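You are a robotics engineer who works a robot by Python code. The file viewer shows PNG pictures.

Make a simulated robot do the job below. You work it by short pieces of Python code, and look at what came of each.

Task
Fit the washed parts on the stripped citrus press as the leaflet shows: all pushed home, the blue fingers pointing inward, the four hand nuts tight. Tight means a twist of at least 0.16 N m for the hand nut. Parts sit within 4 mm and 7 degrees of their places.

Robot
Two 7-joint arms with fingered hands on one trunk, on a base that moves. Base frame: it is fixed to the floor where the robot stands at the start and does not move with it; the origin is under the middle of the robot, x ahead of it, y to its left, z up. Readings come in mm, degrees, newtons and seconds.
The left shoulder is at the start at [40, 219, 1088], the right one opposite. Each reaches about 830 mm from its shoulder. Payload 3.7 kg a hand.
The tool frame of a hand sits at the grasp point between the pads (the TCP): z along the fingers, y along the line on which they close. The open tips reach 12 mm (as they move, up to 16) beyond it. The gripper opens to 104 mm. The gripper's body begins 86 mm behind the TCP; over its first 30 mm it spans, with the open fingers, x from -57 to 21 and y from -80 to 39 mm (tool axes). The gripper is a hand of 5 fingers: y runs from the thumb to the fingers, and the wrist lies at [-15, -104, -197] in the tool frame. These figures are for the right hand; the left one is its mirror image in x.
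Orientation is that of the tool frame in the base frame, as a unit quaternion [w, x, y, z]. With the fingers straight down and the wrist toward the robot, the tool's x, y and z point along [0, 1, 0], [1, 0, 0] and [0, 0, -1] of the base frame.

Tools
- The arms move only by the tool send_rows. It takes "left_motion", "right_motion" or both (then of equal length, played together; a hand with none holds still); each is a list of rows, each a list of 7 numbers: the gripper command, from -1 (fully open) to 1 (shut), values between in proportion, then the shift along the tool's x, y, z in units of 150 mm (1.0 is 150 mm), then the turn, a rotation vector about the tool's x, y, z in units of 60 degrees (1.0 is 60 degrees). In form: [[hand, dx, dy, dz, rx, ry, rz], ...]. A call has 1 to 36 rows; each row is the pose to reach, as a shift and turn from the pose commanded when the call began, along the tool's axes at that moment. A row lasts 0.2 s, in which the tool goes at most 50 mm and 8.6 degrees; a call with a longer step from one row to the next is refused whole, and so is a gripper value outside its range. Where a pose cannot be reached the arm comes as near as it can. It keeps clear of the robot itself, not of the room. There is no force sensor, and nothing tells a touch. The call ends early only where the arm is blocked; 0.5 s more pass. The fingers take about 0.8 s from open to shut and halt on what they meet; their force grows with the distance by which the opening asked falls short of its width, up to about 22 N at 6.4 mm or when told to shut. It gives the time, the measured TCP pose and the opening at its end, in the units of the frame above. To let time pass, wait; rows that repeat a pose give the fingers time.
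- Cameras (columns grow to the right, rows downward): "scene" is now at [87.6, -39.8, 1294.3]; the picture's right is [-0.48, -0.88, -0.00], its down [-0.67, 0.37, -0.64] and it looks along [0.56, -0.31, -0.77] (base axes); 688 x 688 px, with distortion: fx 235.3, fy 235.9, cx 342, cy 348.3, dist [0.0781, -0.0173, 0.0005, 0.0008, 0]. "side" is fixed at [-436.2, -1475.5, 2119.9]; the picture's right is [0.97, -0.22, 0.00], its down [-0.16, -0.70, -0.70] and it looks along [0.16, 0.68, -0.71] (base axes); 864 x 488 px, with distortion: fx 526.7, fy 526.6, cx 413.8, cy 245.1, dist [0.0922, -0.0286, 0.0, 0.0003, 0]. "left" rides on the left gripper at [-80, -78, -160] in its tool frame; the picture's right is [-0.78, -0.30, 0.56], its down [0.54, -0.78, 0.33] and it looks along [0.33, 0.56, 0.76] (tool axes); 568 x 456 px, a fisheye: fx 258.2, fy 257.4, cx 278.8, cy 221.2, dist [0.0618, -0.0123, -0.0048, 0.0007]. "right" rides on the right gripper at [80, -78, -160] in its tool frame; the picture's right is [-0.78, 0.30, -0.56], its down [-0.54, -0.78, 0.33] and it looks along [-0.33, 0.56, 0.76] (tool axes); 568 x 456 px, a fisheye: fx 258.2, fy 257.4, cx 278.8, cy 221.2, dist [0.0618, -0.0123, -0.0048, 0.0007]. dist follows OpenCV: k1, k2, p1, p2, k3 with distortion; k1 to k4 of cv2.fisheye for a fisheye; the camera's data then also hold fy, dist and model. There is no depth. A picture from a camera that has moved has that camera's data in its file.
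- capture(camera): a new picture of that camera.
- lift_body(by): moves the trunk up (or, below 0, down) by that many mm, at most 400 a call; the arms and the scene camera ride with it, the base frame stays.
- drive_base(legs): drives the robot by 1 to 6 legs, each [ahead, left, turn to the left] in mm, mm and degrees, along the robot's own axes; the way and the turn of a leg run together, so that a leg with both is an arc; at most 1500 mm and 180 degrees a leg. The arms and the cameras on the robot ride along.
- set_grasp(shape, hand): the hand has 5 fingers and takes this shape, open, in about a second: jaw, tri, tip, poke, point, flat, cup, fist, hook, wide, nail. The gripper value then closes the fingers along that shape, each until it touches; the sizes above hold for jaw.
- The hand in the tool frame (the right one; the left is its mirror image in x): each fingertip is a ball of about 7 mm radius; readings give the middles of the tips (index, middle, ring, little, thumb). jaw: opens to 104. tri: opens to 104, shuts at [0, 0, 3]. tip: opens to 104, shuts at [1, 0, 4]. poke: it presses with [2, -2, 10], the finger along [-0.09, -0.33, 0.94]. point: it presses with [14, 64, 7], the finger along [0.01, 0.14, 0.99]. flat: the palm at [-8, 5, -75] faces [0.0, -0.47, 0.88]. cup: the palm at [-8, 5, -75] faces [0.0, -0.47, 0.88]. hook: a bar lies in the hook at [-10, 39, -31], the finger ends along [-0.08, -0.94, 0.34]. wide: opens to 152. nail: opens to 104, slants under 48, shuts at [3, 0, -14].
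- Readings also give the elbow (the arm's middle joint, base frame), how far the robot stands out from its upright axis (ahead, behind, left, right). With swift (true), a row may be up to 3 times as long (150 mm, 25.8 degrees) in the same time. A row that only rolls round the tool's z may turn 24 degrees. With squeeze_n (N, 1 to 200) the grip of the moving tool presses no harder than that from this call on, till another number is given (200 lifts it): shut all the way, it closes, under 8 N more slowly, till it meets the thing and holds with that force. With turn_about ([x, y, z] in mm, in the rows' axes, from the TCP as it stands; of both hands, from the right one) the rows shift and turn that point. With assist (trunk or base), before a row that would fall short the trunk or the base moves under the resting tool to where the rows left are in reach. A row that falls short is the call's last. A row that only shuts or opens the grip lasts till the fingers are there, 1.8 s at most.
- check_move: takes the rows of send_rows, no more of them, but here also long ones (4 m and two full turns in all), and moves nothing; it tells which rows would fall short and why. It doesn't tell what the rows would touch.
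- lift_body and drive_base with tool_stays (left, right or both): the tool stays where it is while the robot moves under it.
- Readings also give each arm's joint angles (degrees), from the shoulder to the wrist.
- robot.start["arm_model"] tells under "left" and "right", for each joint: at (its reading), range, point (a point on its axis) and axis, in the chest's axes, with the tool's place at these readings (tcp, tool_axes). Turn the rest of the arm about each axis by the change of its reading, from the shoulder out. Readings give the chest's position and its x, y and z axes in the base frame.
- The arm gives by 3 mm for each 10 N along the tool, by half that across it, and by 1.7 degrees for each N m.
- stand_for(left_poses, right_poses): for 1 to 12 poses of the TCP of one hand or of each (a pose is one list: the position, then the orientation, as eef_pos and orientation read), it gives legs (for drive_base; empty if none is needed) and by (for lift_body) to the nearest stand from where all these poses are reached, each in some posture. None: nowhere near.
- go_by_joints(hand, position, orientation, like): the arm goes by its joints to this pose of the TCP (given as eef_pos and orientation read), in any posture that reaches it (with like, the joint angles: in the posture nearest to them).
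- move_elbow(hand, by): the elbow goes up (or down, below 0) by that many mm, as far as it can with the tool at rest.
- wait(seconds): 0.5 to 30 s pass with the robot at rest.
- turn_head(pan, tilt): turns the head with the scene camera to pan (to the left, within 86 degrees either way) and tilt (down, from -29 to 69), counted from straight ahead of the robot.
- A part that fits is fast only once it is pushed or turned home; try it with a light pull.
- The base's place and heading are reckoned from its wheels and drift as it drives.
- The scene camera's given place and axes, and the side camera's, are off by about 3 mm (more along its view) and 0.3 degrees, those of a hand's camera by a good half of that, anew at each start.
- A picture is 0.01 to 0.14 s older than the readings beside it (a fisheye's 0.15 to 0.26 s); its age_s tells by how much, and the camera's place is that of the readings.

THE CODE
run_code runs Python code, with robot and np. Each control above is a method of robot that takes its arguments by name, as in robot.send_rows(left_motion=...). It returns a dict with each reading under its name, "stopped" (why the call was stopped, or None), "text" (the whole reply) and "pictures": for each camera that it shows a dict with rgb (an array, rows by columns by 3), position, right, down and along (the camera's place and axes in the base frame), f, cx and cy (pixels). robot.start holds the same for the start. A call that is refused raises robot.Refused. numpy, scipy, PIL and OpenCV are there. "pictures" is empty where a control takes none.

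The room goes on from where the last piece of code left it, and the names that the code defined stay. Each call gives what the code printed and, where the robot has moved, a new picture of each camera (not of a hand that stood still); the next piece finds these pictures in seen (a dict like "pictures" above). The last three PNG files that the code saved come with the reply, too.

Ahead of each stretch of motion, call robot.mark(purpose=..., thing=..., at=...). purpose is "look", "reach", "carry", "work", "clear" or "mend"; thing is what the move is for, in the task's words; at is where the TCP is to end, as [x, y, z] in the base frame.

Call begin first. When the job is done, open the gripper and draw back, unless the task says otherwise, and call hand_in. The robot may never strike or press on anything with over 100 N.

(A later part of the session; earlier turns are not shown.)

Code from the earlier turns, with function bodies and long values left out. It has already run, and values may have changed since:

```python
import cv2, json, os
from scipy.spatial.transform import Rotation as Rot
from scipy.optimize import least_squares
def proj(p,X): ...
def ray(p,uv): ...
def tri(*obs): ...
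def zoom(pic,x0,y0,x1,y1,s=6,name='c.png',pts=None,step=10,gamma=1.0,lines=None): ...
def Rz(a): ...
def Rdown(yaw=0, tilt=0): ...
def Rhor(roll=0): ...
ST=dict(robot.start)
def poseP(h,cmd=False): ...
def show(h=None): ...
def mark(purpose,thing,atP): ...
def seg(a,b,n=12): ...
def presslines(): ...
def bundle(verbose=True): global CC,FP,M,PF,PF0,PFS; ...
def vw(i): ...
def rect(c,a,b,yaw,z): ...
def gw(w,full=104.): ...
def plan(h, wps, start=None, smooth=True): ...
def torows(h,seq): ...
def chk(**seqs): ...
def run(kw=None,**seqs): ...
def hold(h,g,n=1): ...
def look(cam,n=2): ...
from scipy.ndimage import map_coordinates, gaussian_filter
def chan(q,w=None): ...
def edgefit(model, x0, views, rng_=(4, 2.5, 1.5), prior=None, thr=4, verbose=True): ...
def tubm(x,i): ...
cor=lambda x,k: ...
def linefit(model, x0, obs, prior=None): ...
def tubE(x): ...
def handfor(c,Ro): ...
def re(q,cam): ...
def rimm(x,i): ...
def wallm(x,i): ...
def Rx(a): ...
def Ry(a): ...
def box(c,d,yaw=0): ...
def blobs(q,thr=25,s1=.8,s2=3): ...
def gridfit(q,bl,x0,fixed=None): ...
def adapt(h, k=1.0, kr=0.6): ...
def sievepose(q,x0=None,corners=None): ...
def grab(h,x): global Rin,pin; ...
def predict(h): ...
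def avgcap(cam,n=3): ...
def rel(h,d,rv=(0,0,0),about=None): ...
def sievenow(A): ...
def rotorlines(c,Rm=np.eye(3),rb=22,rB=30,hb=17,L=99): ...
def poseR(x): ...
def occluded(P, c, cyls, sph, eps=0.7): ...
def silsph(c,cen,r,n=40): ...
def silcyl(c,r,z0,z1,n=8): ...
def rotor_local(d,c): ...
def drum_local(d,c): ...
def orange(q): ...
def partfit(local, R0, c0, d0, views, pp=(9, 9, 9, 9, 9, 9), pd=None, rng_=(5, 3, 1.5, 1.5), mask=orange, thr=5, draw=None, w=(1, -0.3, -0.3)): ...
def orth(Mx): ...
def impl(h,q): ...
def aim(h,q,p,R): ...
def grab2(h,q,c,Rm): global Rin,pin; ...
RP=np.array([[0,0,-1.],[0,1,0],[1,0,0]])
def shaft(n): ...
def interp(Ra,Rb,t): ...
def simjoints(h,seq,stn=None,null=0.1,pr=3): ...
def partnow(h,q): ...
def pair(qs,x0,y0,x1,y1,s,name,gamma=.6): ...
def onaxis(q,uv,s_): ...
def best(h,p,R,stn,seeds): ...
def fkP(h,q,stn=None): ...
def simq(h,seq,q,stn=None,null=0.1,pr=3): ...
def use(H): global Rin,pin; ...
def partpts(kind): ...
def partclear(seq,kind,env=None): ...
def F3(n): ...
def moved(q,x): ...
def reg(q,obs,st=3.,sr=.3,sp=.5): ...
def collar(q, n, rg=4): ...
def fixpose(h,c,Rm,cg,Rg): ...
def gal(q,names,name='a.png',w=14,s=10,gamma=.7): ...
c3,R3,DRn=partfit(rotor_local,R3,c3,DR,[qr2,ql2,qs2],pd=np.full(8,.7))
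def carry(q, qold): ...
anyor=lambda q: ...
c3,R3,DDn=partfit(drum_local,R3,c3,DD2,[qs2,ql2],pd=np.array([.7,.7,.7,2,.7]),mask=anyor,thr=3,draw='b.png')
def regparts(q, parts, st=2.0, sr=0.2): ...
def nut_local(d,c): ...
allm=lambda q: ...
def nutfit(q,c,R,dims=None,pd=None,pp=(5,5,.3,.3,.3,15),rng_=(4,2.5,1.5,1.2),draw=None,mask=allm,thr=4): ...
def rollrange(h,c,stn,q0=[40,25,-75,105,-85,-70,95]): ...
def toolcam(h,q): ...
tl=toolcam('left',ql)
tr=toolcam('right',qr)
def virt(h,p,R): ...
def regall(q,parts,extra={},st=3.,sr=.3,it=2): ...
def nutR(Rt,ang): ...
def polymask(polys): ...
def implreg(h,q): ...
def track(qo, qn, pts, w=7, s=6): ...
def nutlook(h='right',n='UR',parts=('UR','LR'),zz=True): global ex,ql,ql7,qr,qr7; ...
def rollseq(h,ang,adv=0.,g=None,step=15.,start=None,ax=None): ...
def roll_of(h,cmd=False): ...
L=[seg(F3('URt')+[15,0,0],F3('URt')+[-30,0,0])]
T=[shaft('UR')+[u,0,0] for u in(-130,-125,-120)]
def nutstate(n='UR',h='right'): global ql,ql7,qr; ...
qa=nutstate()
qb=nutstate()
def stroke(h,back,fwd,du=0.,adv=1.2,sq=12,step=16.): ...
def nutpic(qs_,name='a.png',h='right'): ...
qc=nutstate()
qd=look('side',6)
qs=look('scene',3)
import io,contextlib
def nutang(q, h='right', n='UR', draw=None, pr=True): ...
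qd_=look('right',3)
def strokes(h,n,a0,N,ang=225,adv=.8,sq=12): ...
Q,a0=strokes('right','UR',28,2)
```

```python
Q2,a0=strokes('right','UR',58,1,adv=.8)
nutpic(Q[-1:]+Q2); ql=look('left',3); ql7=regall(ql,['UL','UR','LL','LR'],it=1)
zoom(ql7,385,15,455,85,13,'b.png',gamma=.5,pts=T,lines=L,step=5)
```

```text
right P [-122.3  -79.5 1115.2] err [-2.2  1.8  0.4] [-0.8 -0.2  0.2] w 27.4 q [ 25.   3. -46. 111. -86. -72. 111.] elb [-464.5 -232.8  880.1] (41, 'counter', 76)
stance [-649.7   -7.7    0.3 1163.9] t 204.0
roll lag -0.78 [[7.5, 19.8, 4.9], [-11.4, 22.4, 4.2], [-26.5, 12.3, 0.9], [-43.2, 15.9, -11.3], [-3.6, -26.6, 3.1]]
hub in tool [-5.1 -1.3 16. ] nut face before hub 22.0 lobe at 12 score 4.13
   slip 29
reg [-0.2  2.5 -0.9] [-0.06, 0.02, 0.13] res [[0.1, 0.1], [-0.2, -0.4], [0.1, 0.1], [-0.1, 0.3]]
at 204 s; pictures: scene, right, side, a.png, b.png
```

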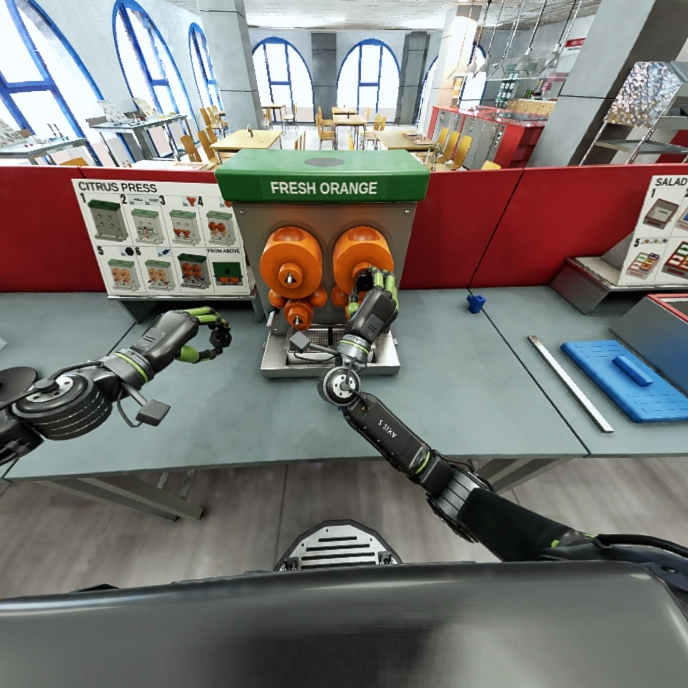

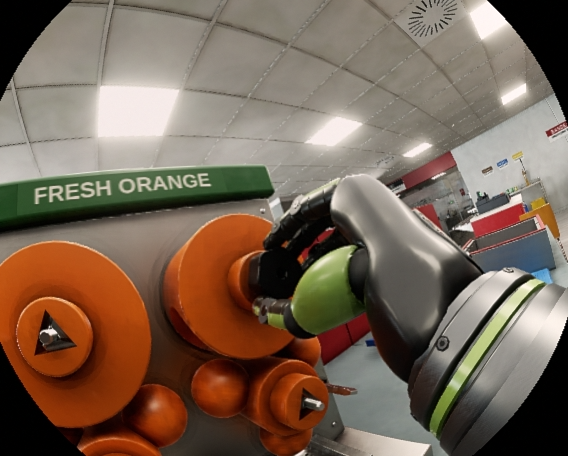

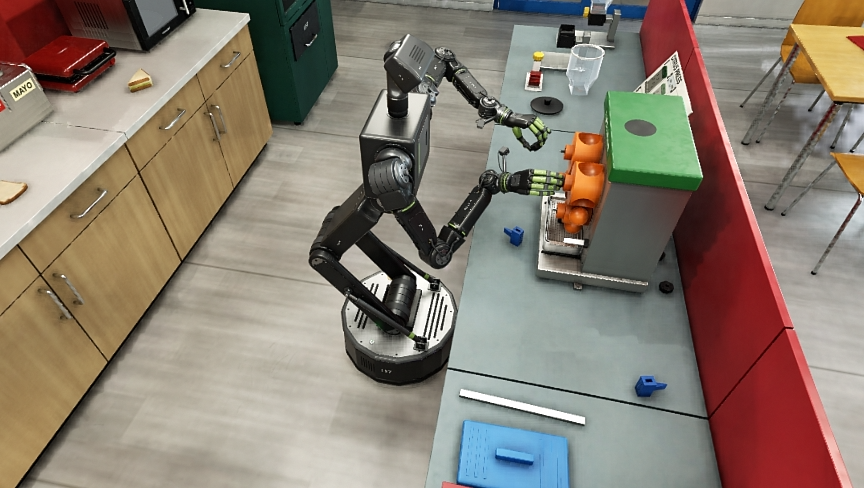

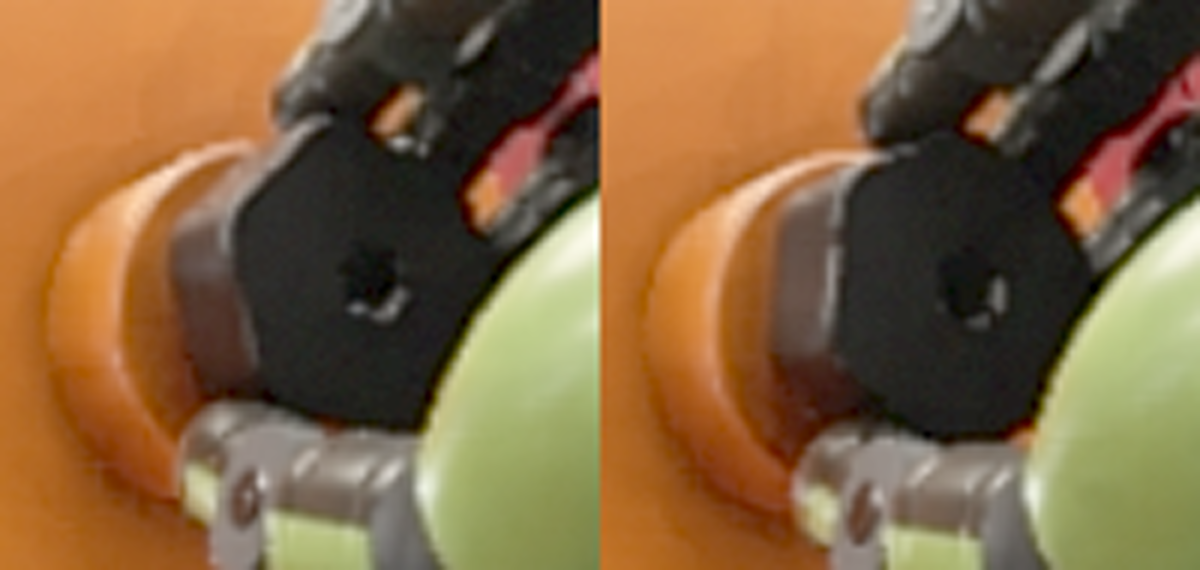

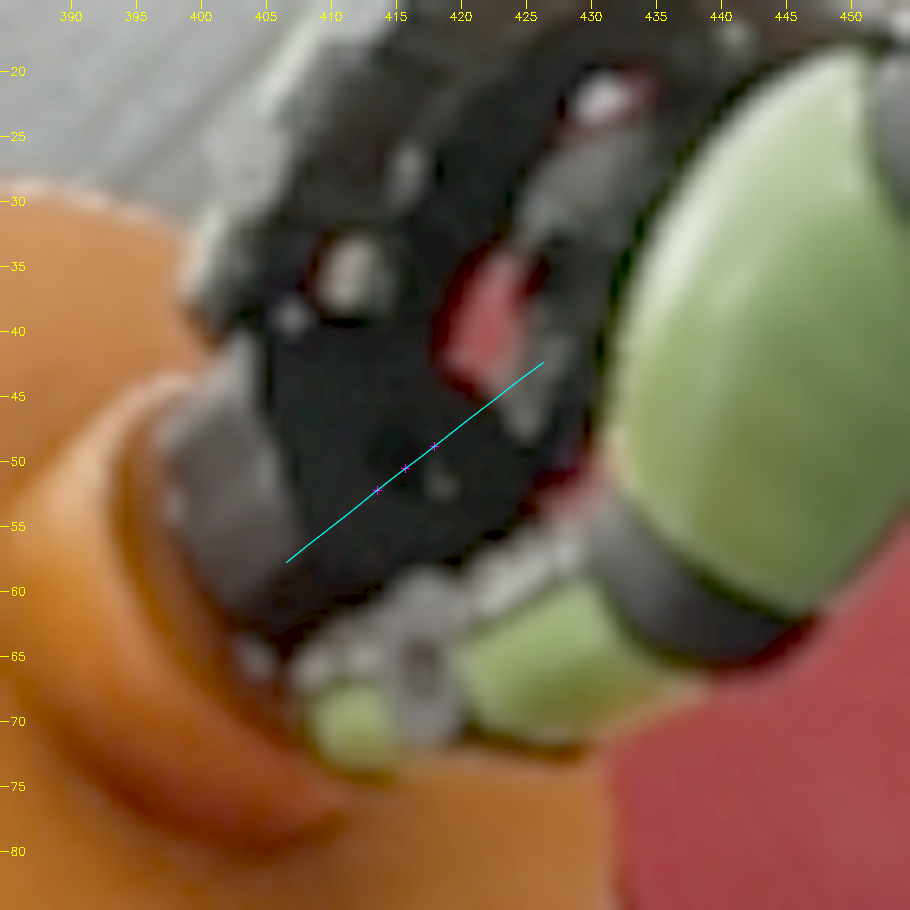

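```python
def trueroll(q,h,parts):
    # roll of the hand about the shafts' direction, from the picture alone (camera free)
    with contextlib.redirect_stdout(io.StringIO()):
        qq=moved(q,np.array([4,3,1,0,0,0.]) if h=='right' else np.array([1,1,0,0,0,0.])); o=regparts(qq,parts); q2=reg(qq,o,st=4,sr=1.5,sp=.15)
    p,R=implreg(h,q2); Q_=Rhor(0).T@R; return round(np.degrees(np.arctan2(Q_[1,0],Q_[0,0])),2)
print([trueroll(q,'right',['UL','UR','LR']) for q in (qb,qc,qd_,Q[0],Q[1],Q2[0])])
def relroll(q0,q1,box):
    # rotation of the far background between two pictures
    g0=cv2.cvtColor(q0['rgb'],cv2.COLOR_RGB2GRAY); g1=cv2.cvtColor(q1['rgb'],cv2.COLOR_RGB2GRAY); m=np.zeros_like(g0)
    for b in box: m[b[1]:b[3],b[0]:b[2]]=255
    P0=cv2.goodFeaturesToTrack(g0,200,.01,6,mask=m); P1,ok,_=cv2.calcOpticalFlowPyrLK(g0,g1,P0,None,winSize=(15,15)); P0=P0[ok[:,0]>0,0]; P1=P1[ok[:,0]>0,0]
    t=tr if q0['position'] is not None and HND=='right' else tl
    A=np.array([ray(t,u) for u in P0]); B=np.array([ray(t,u) for u in P1])
    x=least_squares(lambda x:(Rot.from_rotvec(x).apply(B)-A).ravel()*258,np.zeros(3),loss='cauchy',f_scale=.2).x; return np.round(np.degrees(x),2).tolist(),len(P0)
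HND='right'
for q in(qb,qc,qd_,Q[0],Q2[0]): print(relroll(Q[1],q,[(60,40,500,150),(400,150,540,230)]))
```

```text
[np.float64(44.86), np.float64(44.68), np.float64(44.53), np.float64(44.1), np.float64(44.86), np.float64(42.76)]
([-0.14, -0.03, -0.09], 180)
([-0.33, -0.1, -0.14], 180)
([-0.51, -0.18, -0.34], 180)
([-0.26, 0.08, -0.6], 180)
([-0.32, 0.18, -2.24], 180)
at 204 s; pictures: none, as the robot has not moved
```

```python
p,R=poseP('right',True)
sR=plan('right',[(p+[-50,0,0],None,None,20),((-195,-150,1060),Rdown(10,70),None,30),((-190,-225,1040),Rdown(28,45),None,30)],start=(p,R,gw(60)))
simjoints('right',sR)
NL=np.array([2.3,0.6,-6.8])
pS=shaft('UL')+[-152-1,-1,0]-Rhor(-55)@NL
sL=plan('left',[((-185,150,1070),Rdown(-10,70)@Rz(-15),None,25),(pS,Rhor(-55),None,20)])
simjoints('left',sL)
sL2=[(*poseP('left',True),1.0)]*4+sL; n=max(len(sL2),len(sR)); chk(left=sL2+[sL2[-1]]*(n-len(sL2)),right=sR+[sR[-1]]*(n-len(sR)))
s3=sL+plan('left',[(pS+[22,0,0],None,None,20)],start=sL[-1]); s3+=rollseq('left',250,start=s3[-1],step=19); print(len(s3)); simjoints('left',s3,pr=4)
v=virt('right',*sR[-1][:2]); print(np.round(proj(v,[F3(n) for n in('ULt','LLt','URt')])))
```

```text
0 [ 23.   3. -47. 113. -86. -73. 110.] 0.0 (40, 'counter', 79)
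3 [ 17.   9. -49. 123. -85. -71. 103.] 0.0 (55, 'counter', 97)
6 [ 13.  27. -45. 134. -69. -59.  89.] 0.0 (78, 'counter', 133)
9 [ 12.  48. -39. 141. -49. -51.  81.] 0.0 (104, 'counter', 174)
12 [ 14.  79. -30. 140. -17. -31.  89.] 0.0 (141, 'rotR', 223)
14 [ 18.  86. -30. 135.  -5. -20.  87.] 0.0 (161, 'rotR', 228)
0 [ 42.  83. -62. 139. -25. -35. 102.] 0.0 (148, 'counter', 217)
3 [ 35.  61. -61. 142. -42. -66. 100.] 0.0 (116, 'counter', 188)
6 [ 29.  35. -58. 134. -60. -78. 100.] 0.0 (106, 'counter', 122)
9 [ 26.  11. -53. 120. -77. -81. 110.] 0.0 (72, 'counter', 80)
11 [ 25.   3. -50. 114. -83. -82. 115.] 0.0 (44, 'counter', 76)
check: every row is in reach
left fingertips at the last pose, as now bent (base frame): [[313.0, -182.0, 1131.0], [317.0, -173.0, 1117.0], [315.0, -168.0, 1101.0], [316.0, -135.0, 1102.0], [296.0, -216.0, 1098.0]]
right fingertips at the last pose, as now bent (base frame): [[153.0, -439.0, 1051.0], [155.0, -458.0, 1053.0], [146.0, -475.0, 1050.0], [141.0, -491.0, 1060.0], [119.0, -452.0, 1019.0]]
29
0 [ 42.  83. -62. 139. -25. -35. 102.] 0.0 (148, 'counter', 217)
4 [ 33.  52. -61. 141. -49. -72.  98.] 0.0 (103, 'counter', 177)
8 [ 26.  19. -54. 125. -71. -80. 106.] 0.0 (97, 'counter', 89)
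12 [ 26.   2. -49. 112. -82. -80. 116.] 0.0 (42, 'counter', 75)
16 [ 29.  20. -53. 116. -82. -62.  93.] 0.0 (105, 'counter', 90)
20 [ 51.  49. -65. 127. -39. -37.  30.] 0.0 (180, 'shL', 125)
24 [ 105.   46. -102.  129.   33.  -53.  -46.] 0.0 (174, 'shL', 123)
28 [ 118.   22. -111.  120.   56.  -87.  -86.] 0.0 (140, 'shL', 124)
[[146.  70.]
 [104. 137.]
 [224. 121.]]
at 204 s; pictures: scene, side
```

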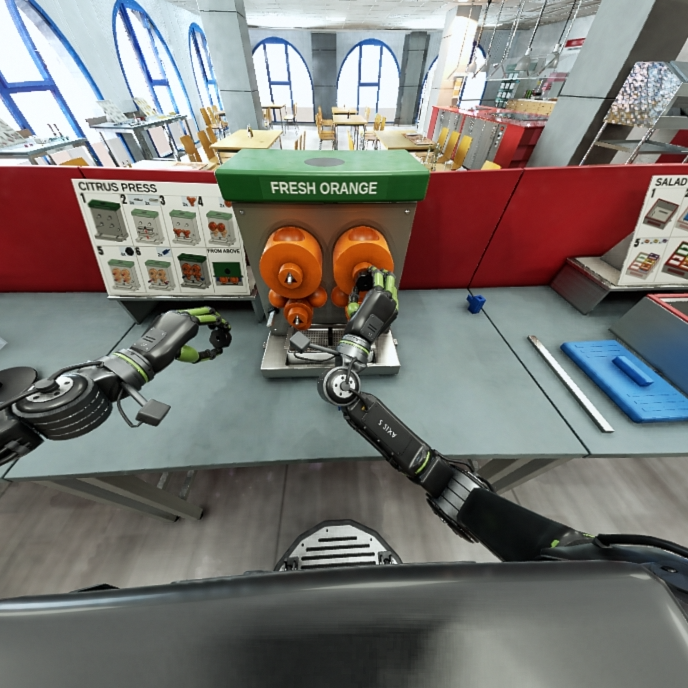

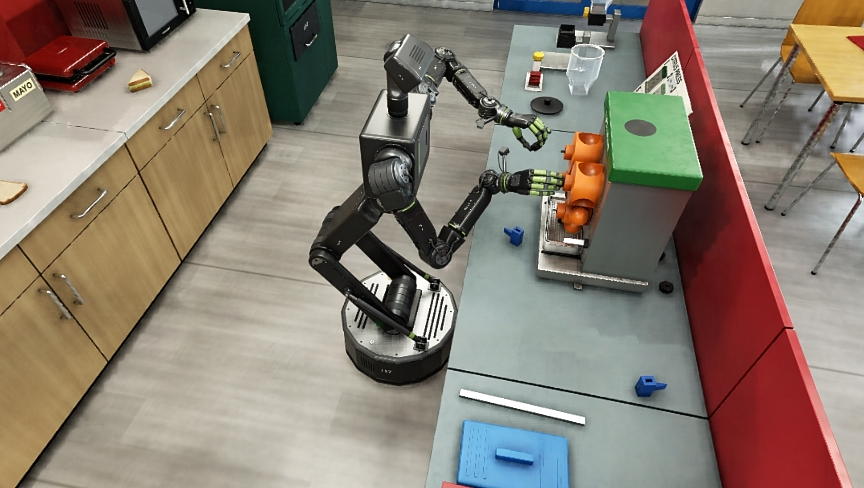

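```python
mark('clear','hand nut',p+[-50,0,0])
run(right=[(p,R,gw(60))])
mark('carry','hand nut',pS+[22,0,0])
run(left=sL2,right=sR); show()
ql=look('left',3); qr=look('right',3); qs=look('scene',3)
ql8=regall(moved(ql,np.array([1,1,0,0,0,0.])),['UL','UR','LL'],it=1); qr8=regall(moved(qr,np.array([4,3,1,0,0,0.])),['UL','UR','LL','LR'],it=1)
pi2,Ri2=implreg('left',ql8); c=pi2+Ri2@NL; print('nut',c-shaft('UL'),np.round(Ri2[:,2],3).tolist())
L=[seg(F3('ULt')+[15,0,0],F3('ULt')+[-35,0,0])]
zoom(ql8,240,225,340,325,10,'a.png',gamma=.5,pts=[F3('ULt'),c],lines=L,step=5); uv=proj(qr8,c)[0]; zoom(qr8,uv[0]-35,uv[1]-35,uv[0]+45,uv[1]+35,13,'b.png',gamma=.5,pts=[F3('ULt'),c],lines=L,step=5)
uv=proj(qr8,shaft('UR')+[-120,0,0])[0]; zoom(qr8,uv[0]-40,uv[1]-40,uv[0]+50,uv[1]+40,11,'c.png',gamma=.6,step=5)
```

```text
left P [-145.8   77.8 1112.8] err [ 0.4  2.2 -0.6] [ 0.  -0.1 -0.2] w 34.3 q [ 38.  13. -63. 116. -73. -98. 119.] elb [-409.6  262.9  922.1] (90, 'counter', 75)
right P [-191.3 -224.8 1040.8] err [-1.3  0.2  0.8] [-0.1  0.1  0.1] w 60.3 q [ 28.  86. -40. 137.  -4. -22.  85.] elb [-574.7 -546.2 1141.6] (155, 'rotR', 228)
stance [-648.2  -13.3    0.3 1163.5] t 209.6
reg [-0.1 -1.6  1.6] [0.59, -0.31, -0.15] res [[-0.3, -0.2], [0.1, 0.3], [0.4, -0.2]]
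reg [-1.  -0.8 -2.6] [0.07, 0.12, 0.0] res [[0.1, -0.3], [-0.0, 0.1], [-0.0, 0.1], [-0.1, 0.0]]
nut [-150.7   -0.5    1.3] [1.0, -0.008, 0.006]
at 210 s; pictures: scene, right, left, side, a.png, b.png, c.png
```

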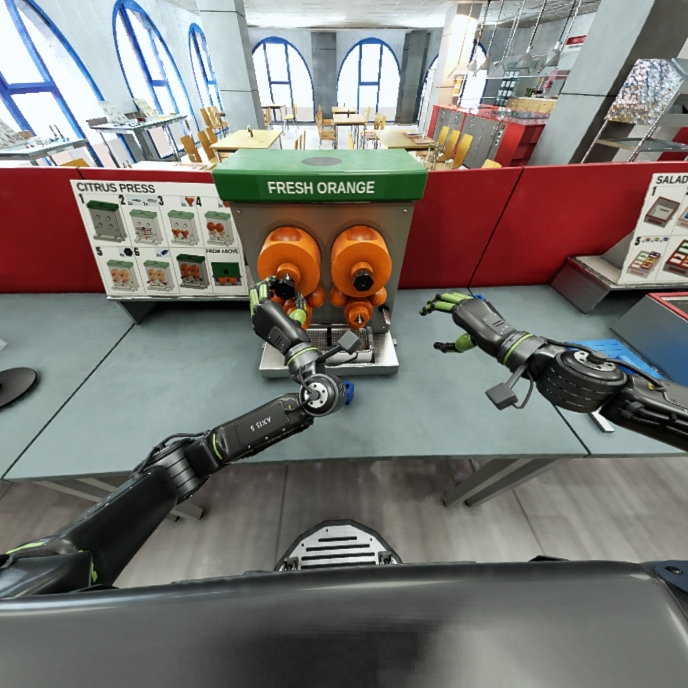

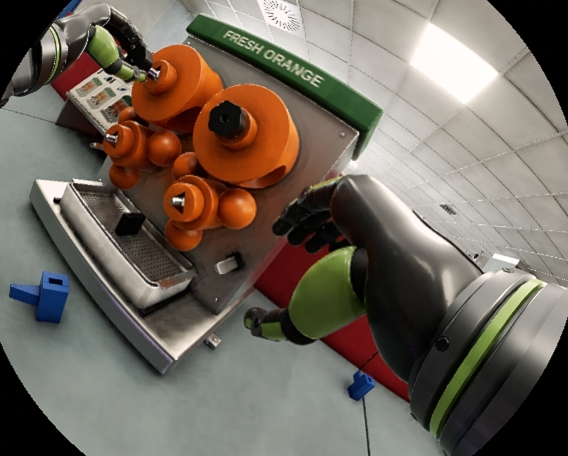

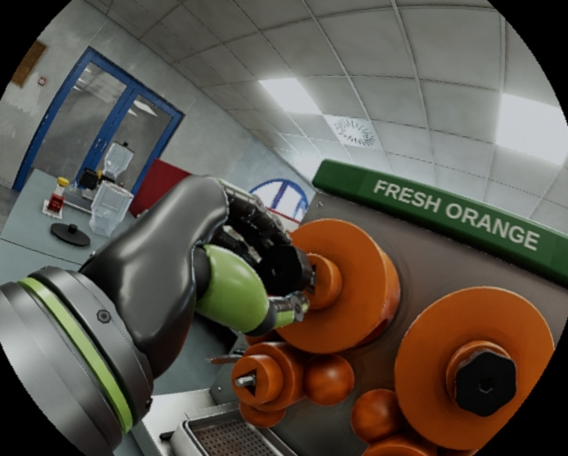

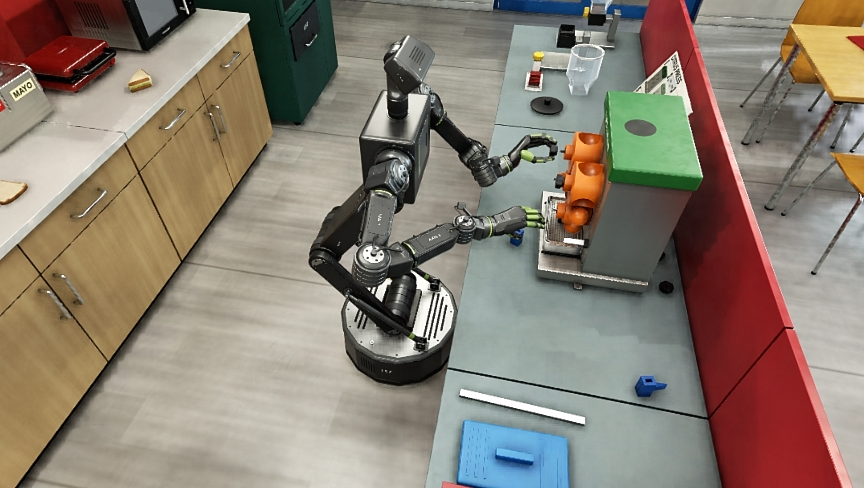

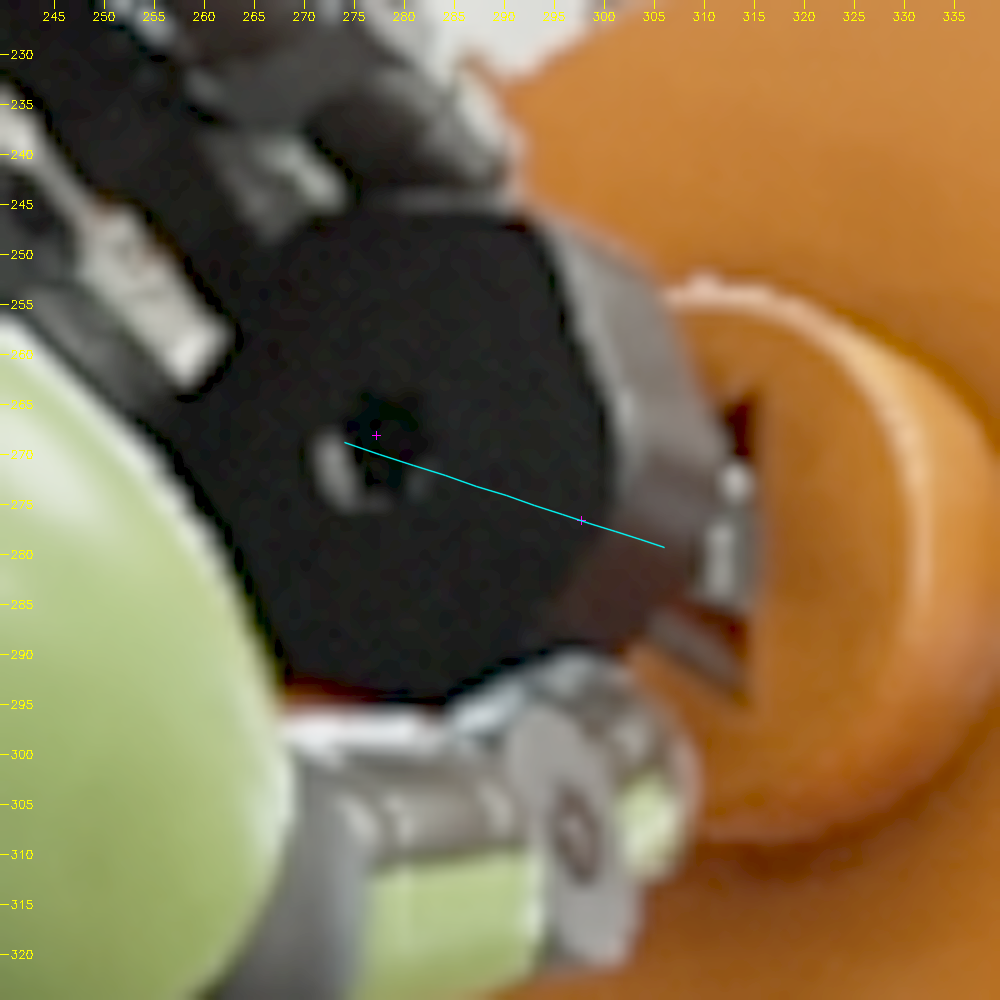

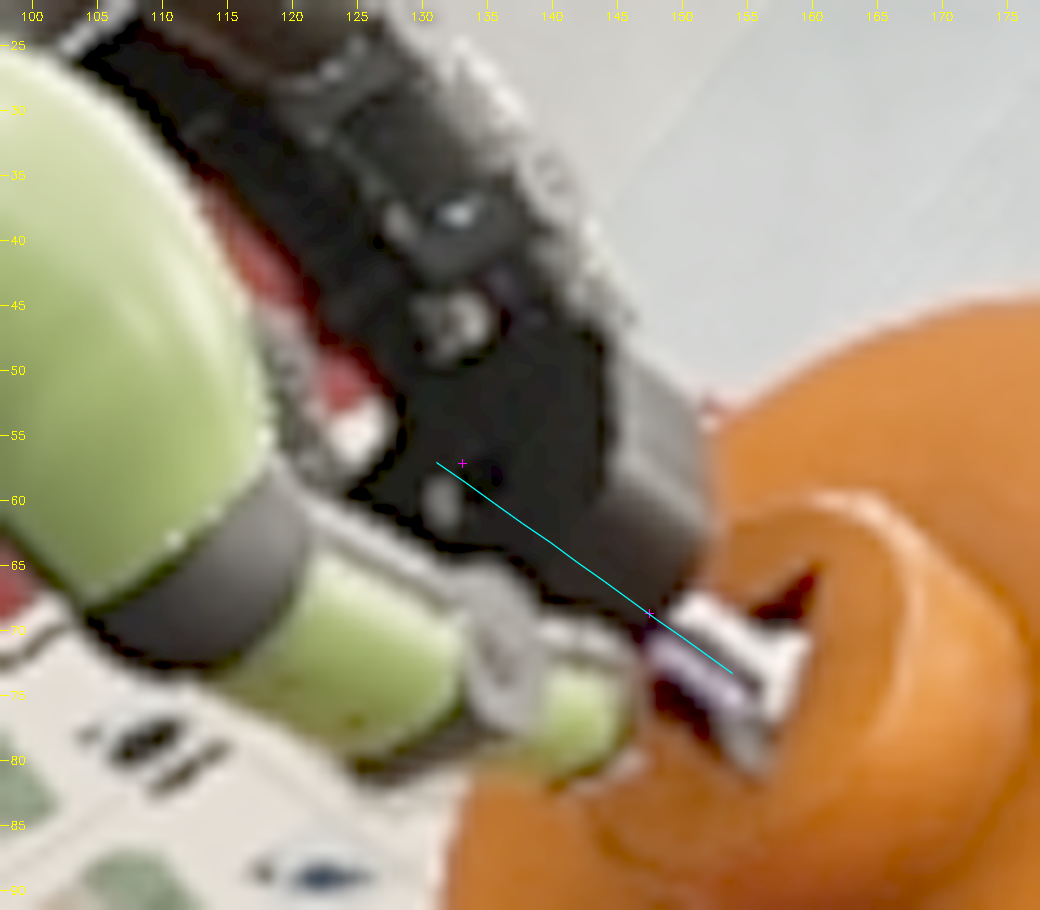

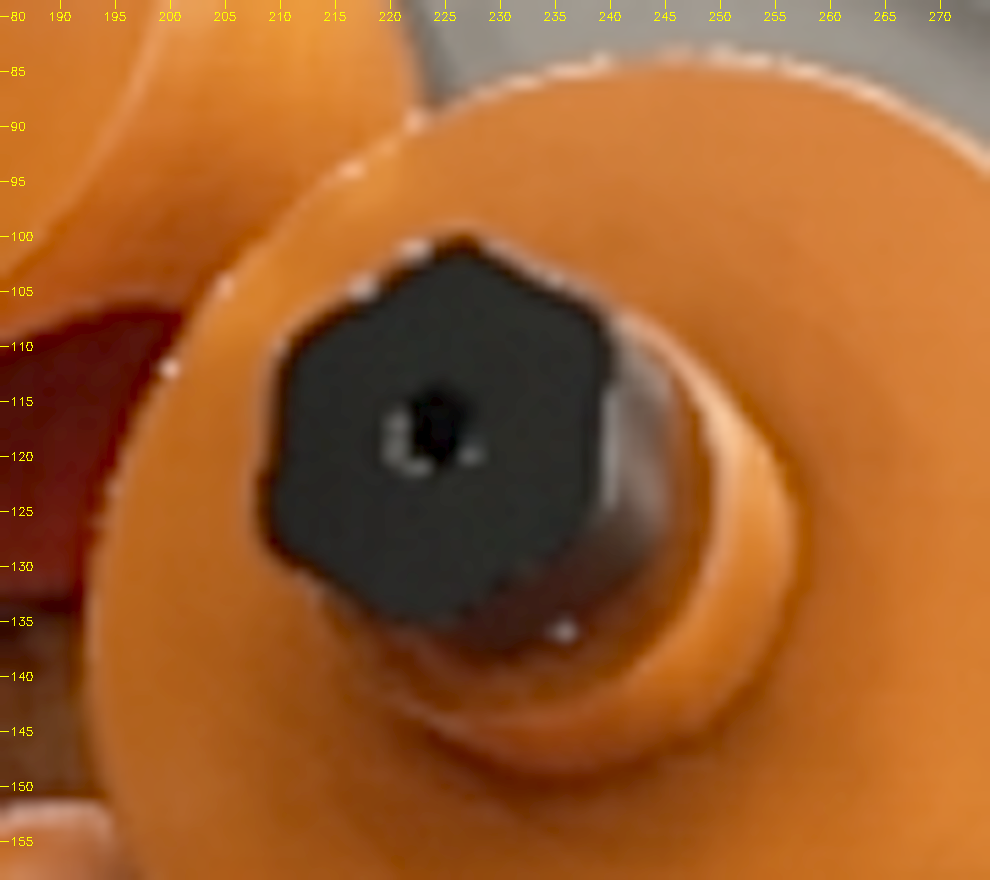

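```python
X,e=tri((ql8,(276.8,269.7)),(qr8,(133.3,58.8))); print(X-shaft('UL'),e); NL=Ri2.T@(X-pi2); print(NL)
p,R=poseP('left',True); d=shaft('UL')-X
mark('work','hand nut',shaft('UL')+[-117,0,0])
run(left=plan('left',[(p+[7,d[1],d[2]],None,None,4),(p+[d[0]-133,d[1],d[2]],None,None,2.7)],smooth=False)); show('left'); print(ST['left_fingertips'])
qL0=ql
ql=look('left',3); qr=look('right',3)
ql8=regall(moved(ql,np.array([1,0,1,.3,-.2,0])),['UL','UR','LL'],it=1); qr8=regall(moved(qr,np.array([3,2,-1,0,0,0.])),['UL','UR','LL','LR'],it=1)
pi2,Ri2=implreg('left',ql8); c=pi2+Ri2@NL; print('nut',c-shaft('UL'),np.round(Ri2[:,2],3).tolist())
nutpic([qL0,ql],h='left'); uv=proj(qr8,c)[0]; zoom(qr8,uv[0]-35,uv[1]-35,uv[0]+45,uv[1]+35,13,'b.png',gamma=.5,pts=[F3('ULt'),c],lines=L,step=5)
```

```text
[-147.6    1.3   -0.2] [0.1, 0.1]
[ 4.6  1.1 -3.7]
left P [-129.4   75.6 1112.1] err [ 2.1  1.4 -1.5] [ 0.  -0.1 -0.1] w 34.3 q [ 39.  12. -62. 113. -71. -96. 120.] elb [-407.5  258.9  926.1] (90, 'counter', 76)
stance [-648.3  -13.4    0.3 1163.5] t 211.0
[[-6.2, 22.0, 3.9], [12.0, 23.5, 3.7], [27.0, 17.1, -0.3], [42.9, 43.2, -13.1], [-1.1, -27.0, 3.0]]
reg [-2.6 -0.8 -1.8] [0.25, -0.14, -0.1] res [[-0.6, 0.1], [0.2, 0.3], [0.3, -0.6]]
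reg [-0.5 -0.3 -0.7] [0.12, 0.11, 0.02] res [[0.1, -0.1], [0.1, 0.2], [-0.1, 0.1], [-0.2, -0.2]]
nut [-133.7    0.3   -0.6] [1.0, -0.006, 0.009]
at 211 s; pictures: scene, left, side, a.png, b.png
```

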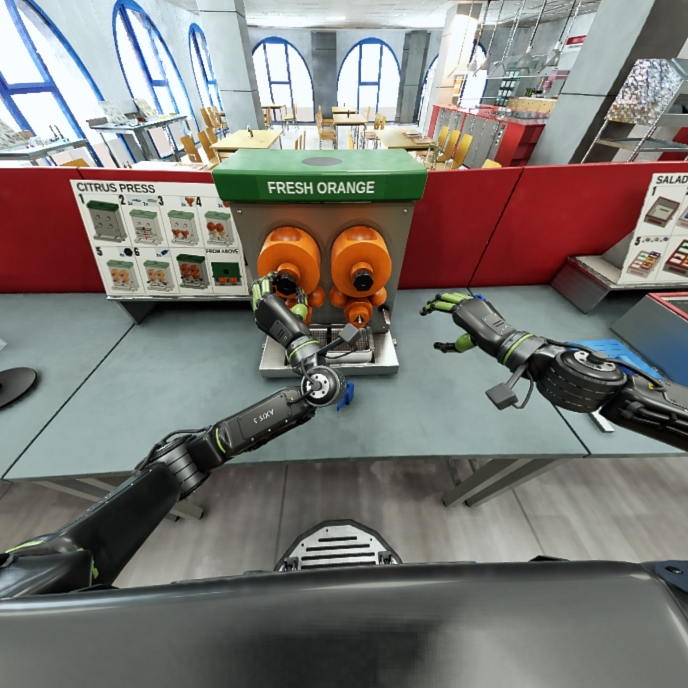

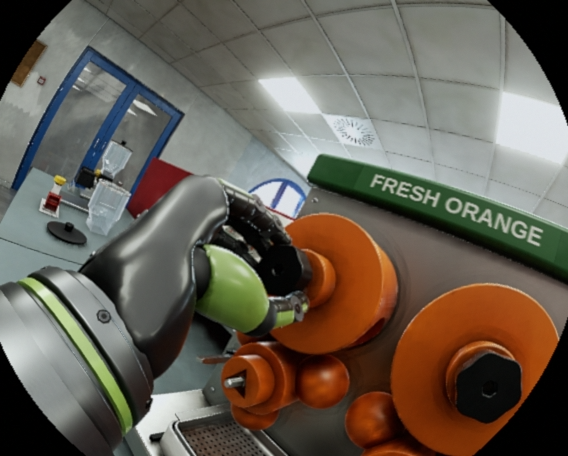

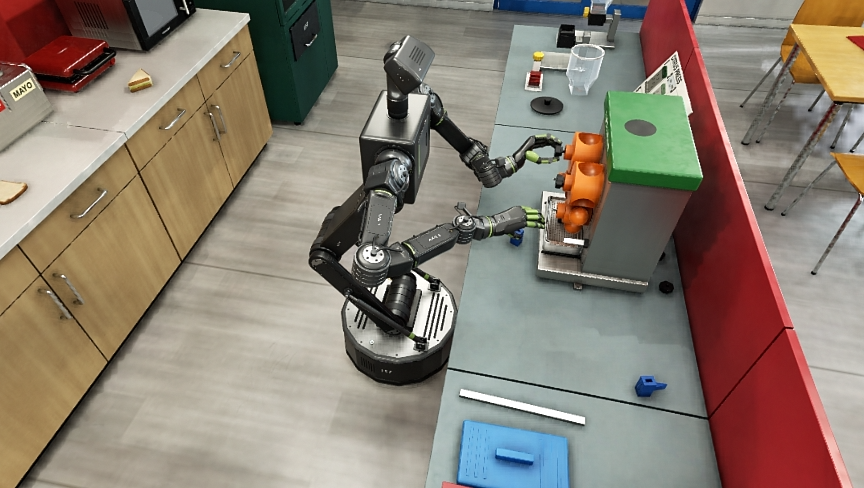

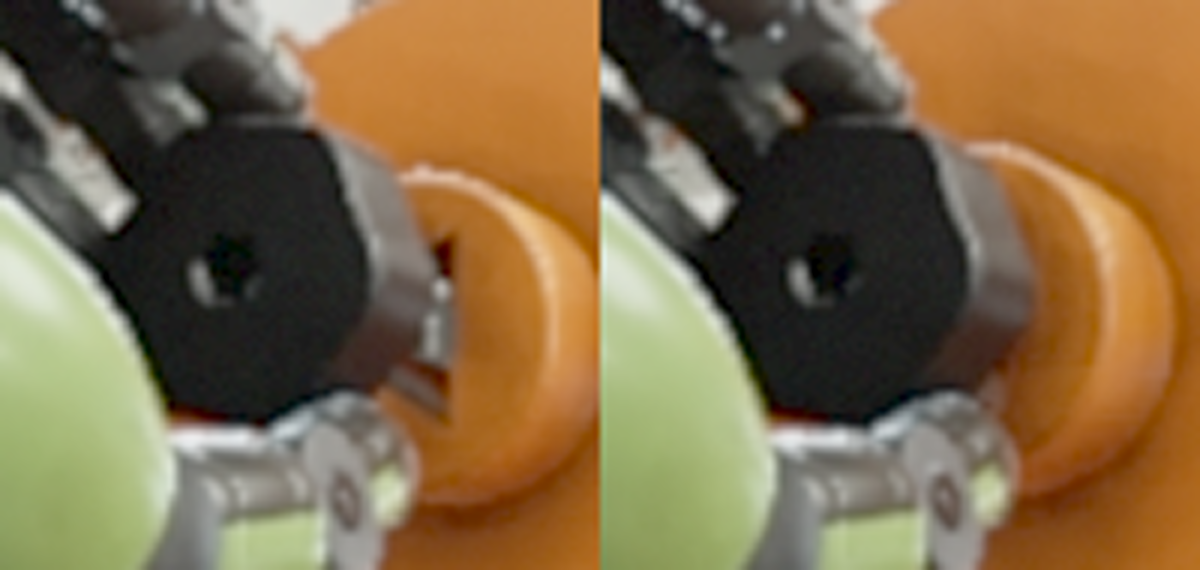

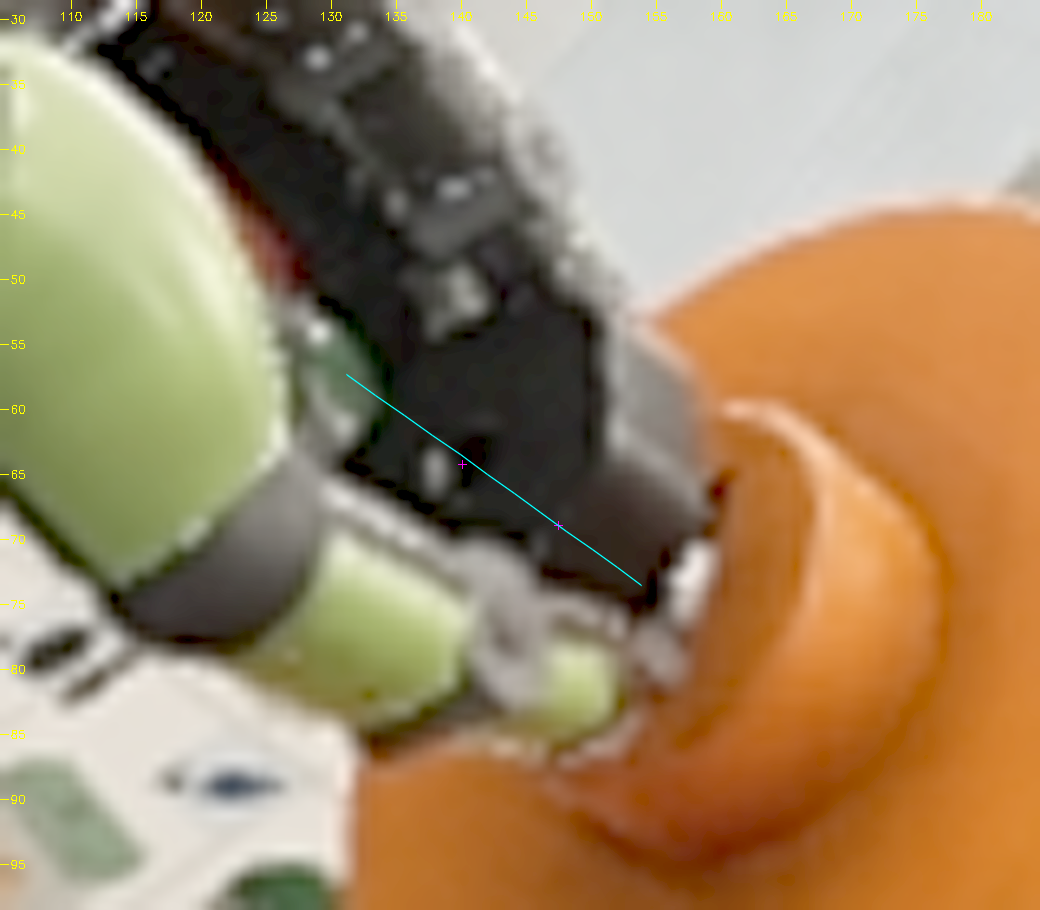

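```python
p,R=poseP('left',True)
run(left=plan('left',[(p+[7,0,.3],None,None,2.4)],smooth=False)); show('left'); print(ST['left_fingertips'])
qL1=look('left',3); qr=look('right',3); nutang(qL1,'left','UL',draw='a.png')
qr8=regall(moved(qr,np.array([3,2,-1,0,0,0.])),['UL','UR','LL','LR'],it=1); TL=[shaft('UL')+[u,0,0] for u in(-135,-130,-125)]
zoom(qr8,105,30,185,100,13,'b.png',gamma=.5,pts=TL,lines=L,step=5)
chk(left=rollseq('left',250,adv=1,step=19))
```

```text
left P [-124.7   76.5 1113.1] err [-0.2  2.2 -0.8] [ 0.  -0.1 -0.1] w 34.3 q [ 39.  12. -61. 112. -71. -95. 121.] elb [-400.2  260.4  925. ] (90, 'counter', 78)
stance [-649.8  -13.     0.3 1164.5] t 211.9
[[-6.2, 22.0, 3.9], [12.0, 23.5, 3.7], [27.0, 17.1, -0.3], [42.9, 43.2, -13.1], [-1.1, -27.0, 3.0]]
hub in tool [ 3.6 -0.2 19.6] nut face before hub 25.25 lobe at 30 score 3.97
reg [1.  0.6 0. ] [0.06, -0.03, -0.04] res [[0.1, -0.1], [-0.1, 0.1], [0.1, 0.1], [0.0, -0.1]]
check: every row is in reach
left fingertips at the last pose, as now bent (base frame): [[333.0, -193.0, 1090.0], [326.0, -208.0, 1085.0], [316.0, -222.0, 1087.0], [300.0, -224.0, 1057.0], [325.0, -209.0, 1136.0]]
at 212 s; pictures: scene, left, side, a.png, b.png
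```

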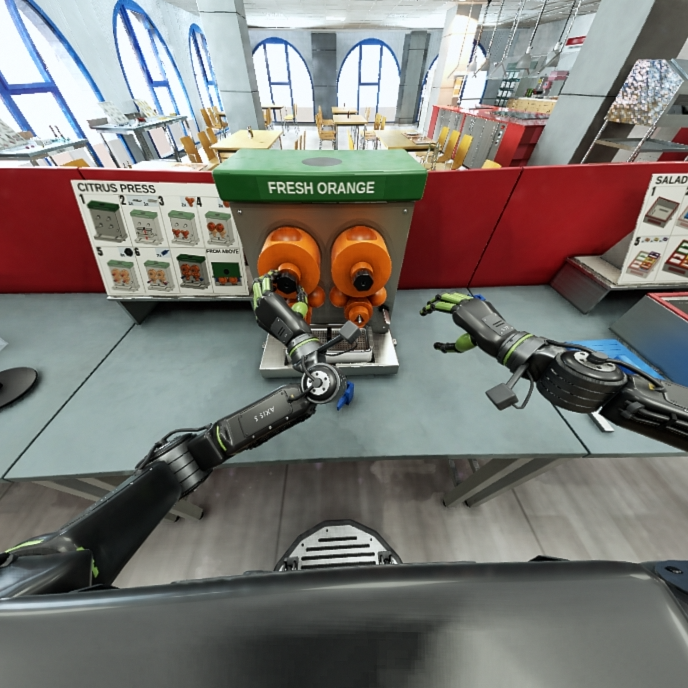

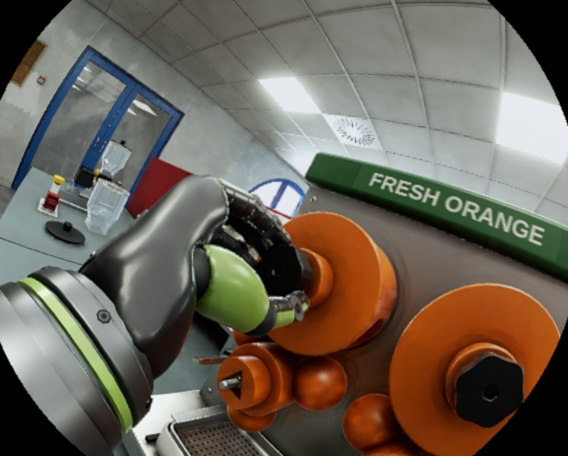

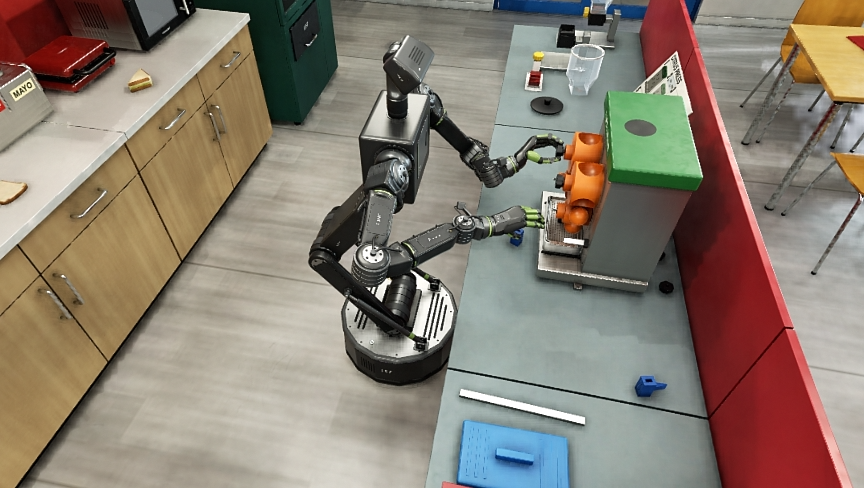

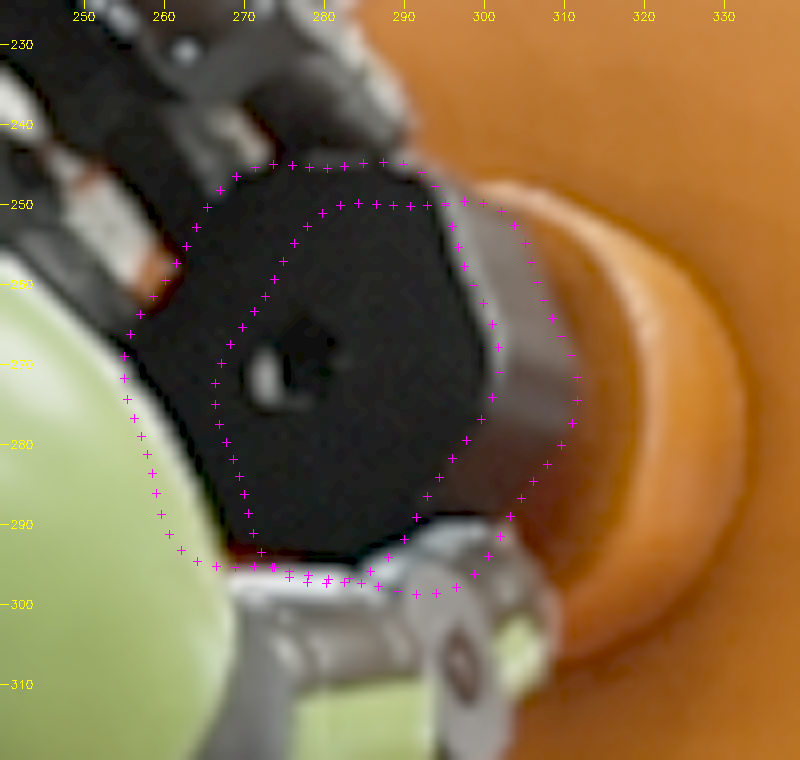

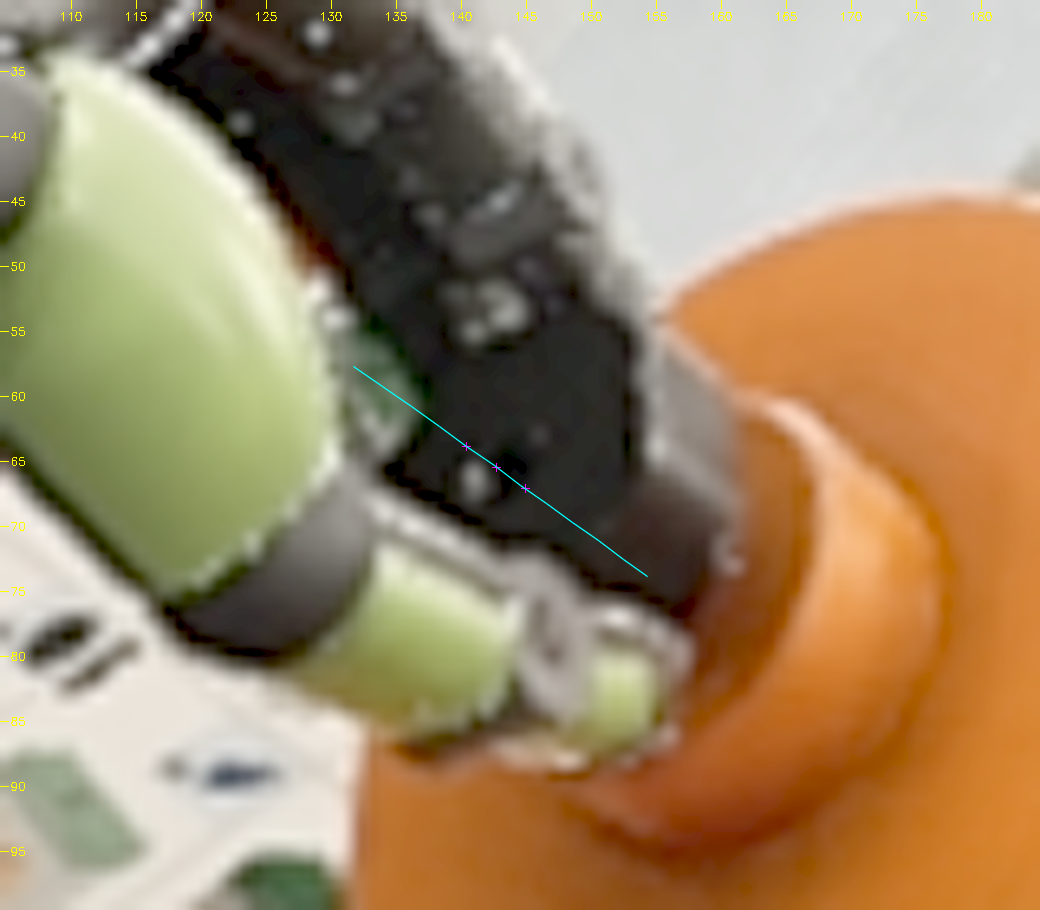

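```python
run(left=rollseq('left',250,adv=1.0,step=16)); show('left'); print(roll_of('left')-roll_of('left',True),ST['left_fingertips'])
qa=look('left',3); h1,_,a0=nutang(qa,'left','UL')
pIn,RIn=poseP('left',True)
run(left=plan('left',[(pIn+[-5.5,0,0],None,None,2.8)],smooth=False)); show('left')
qb=look('left',3); h2,_,a0=nutang(qb,'left','UL'); nutpic([qa,qb],h='left')
```

```text
left P [-123.4   77.1 1110.4] err [ 0.2 -0.4 -0.1] [0.1 0.  0. ] w 33.4 q [ 137.   13. -130.  120.   64.  -67.  -76.] elb [-389.3  265.2 1384.7] (114, 'shL', 124)
stance [-649.6  -13.1    0.3 1163.2] t 215.6
0.06440024732859229 [[-6.2, 22.0, 3.9], [12.0, 23.5, 3.7], [27.0, 17.1, -0.3], [42.9, 43.2, -13.1], [-1.1, -27.0, 3.0]]
hub in tool [ 3.7  0.4 18.3] nut face before hub 24.75 lobe at 30 score 4.47
left P [-126.    78.4 1110.7] err [3.1 0.9 0.2] [-0.1 -0.1  0.1] w 32.1 q [ 137.   13. -129.  121.   64.  -68.  -75.] elb [-389.3  265.2 1384.7] (114, 'shL', 125)
stance [-647.   -13.3    0.3 1163.2] t 216.4
hub in tool [ 4.6 -0.2 18.9] nut face before hub 24.0 lobe at 32 score 4.58
at 216 s; pictures: scene, left, side, a.png
```

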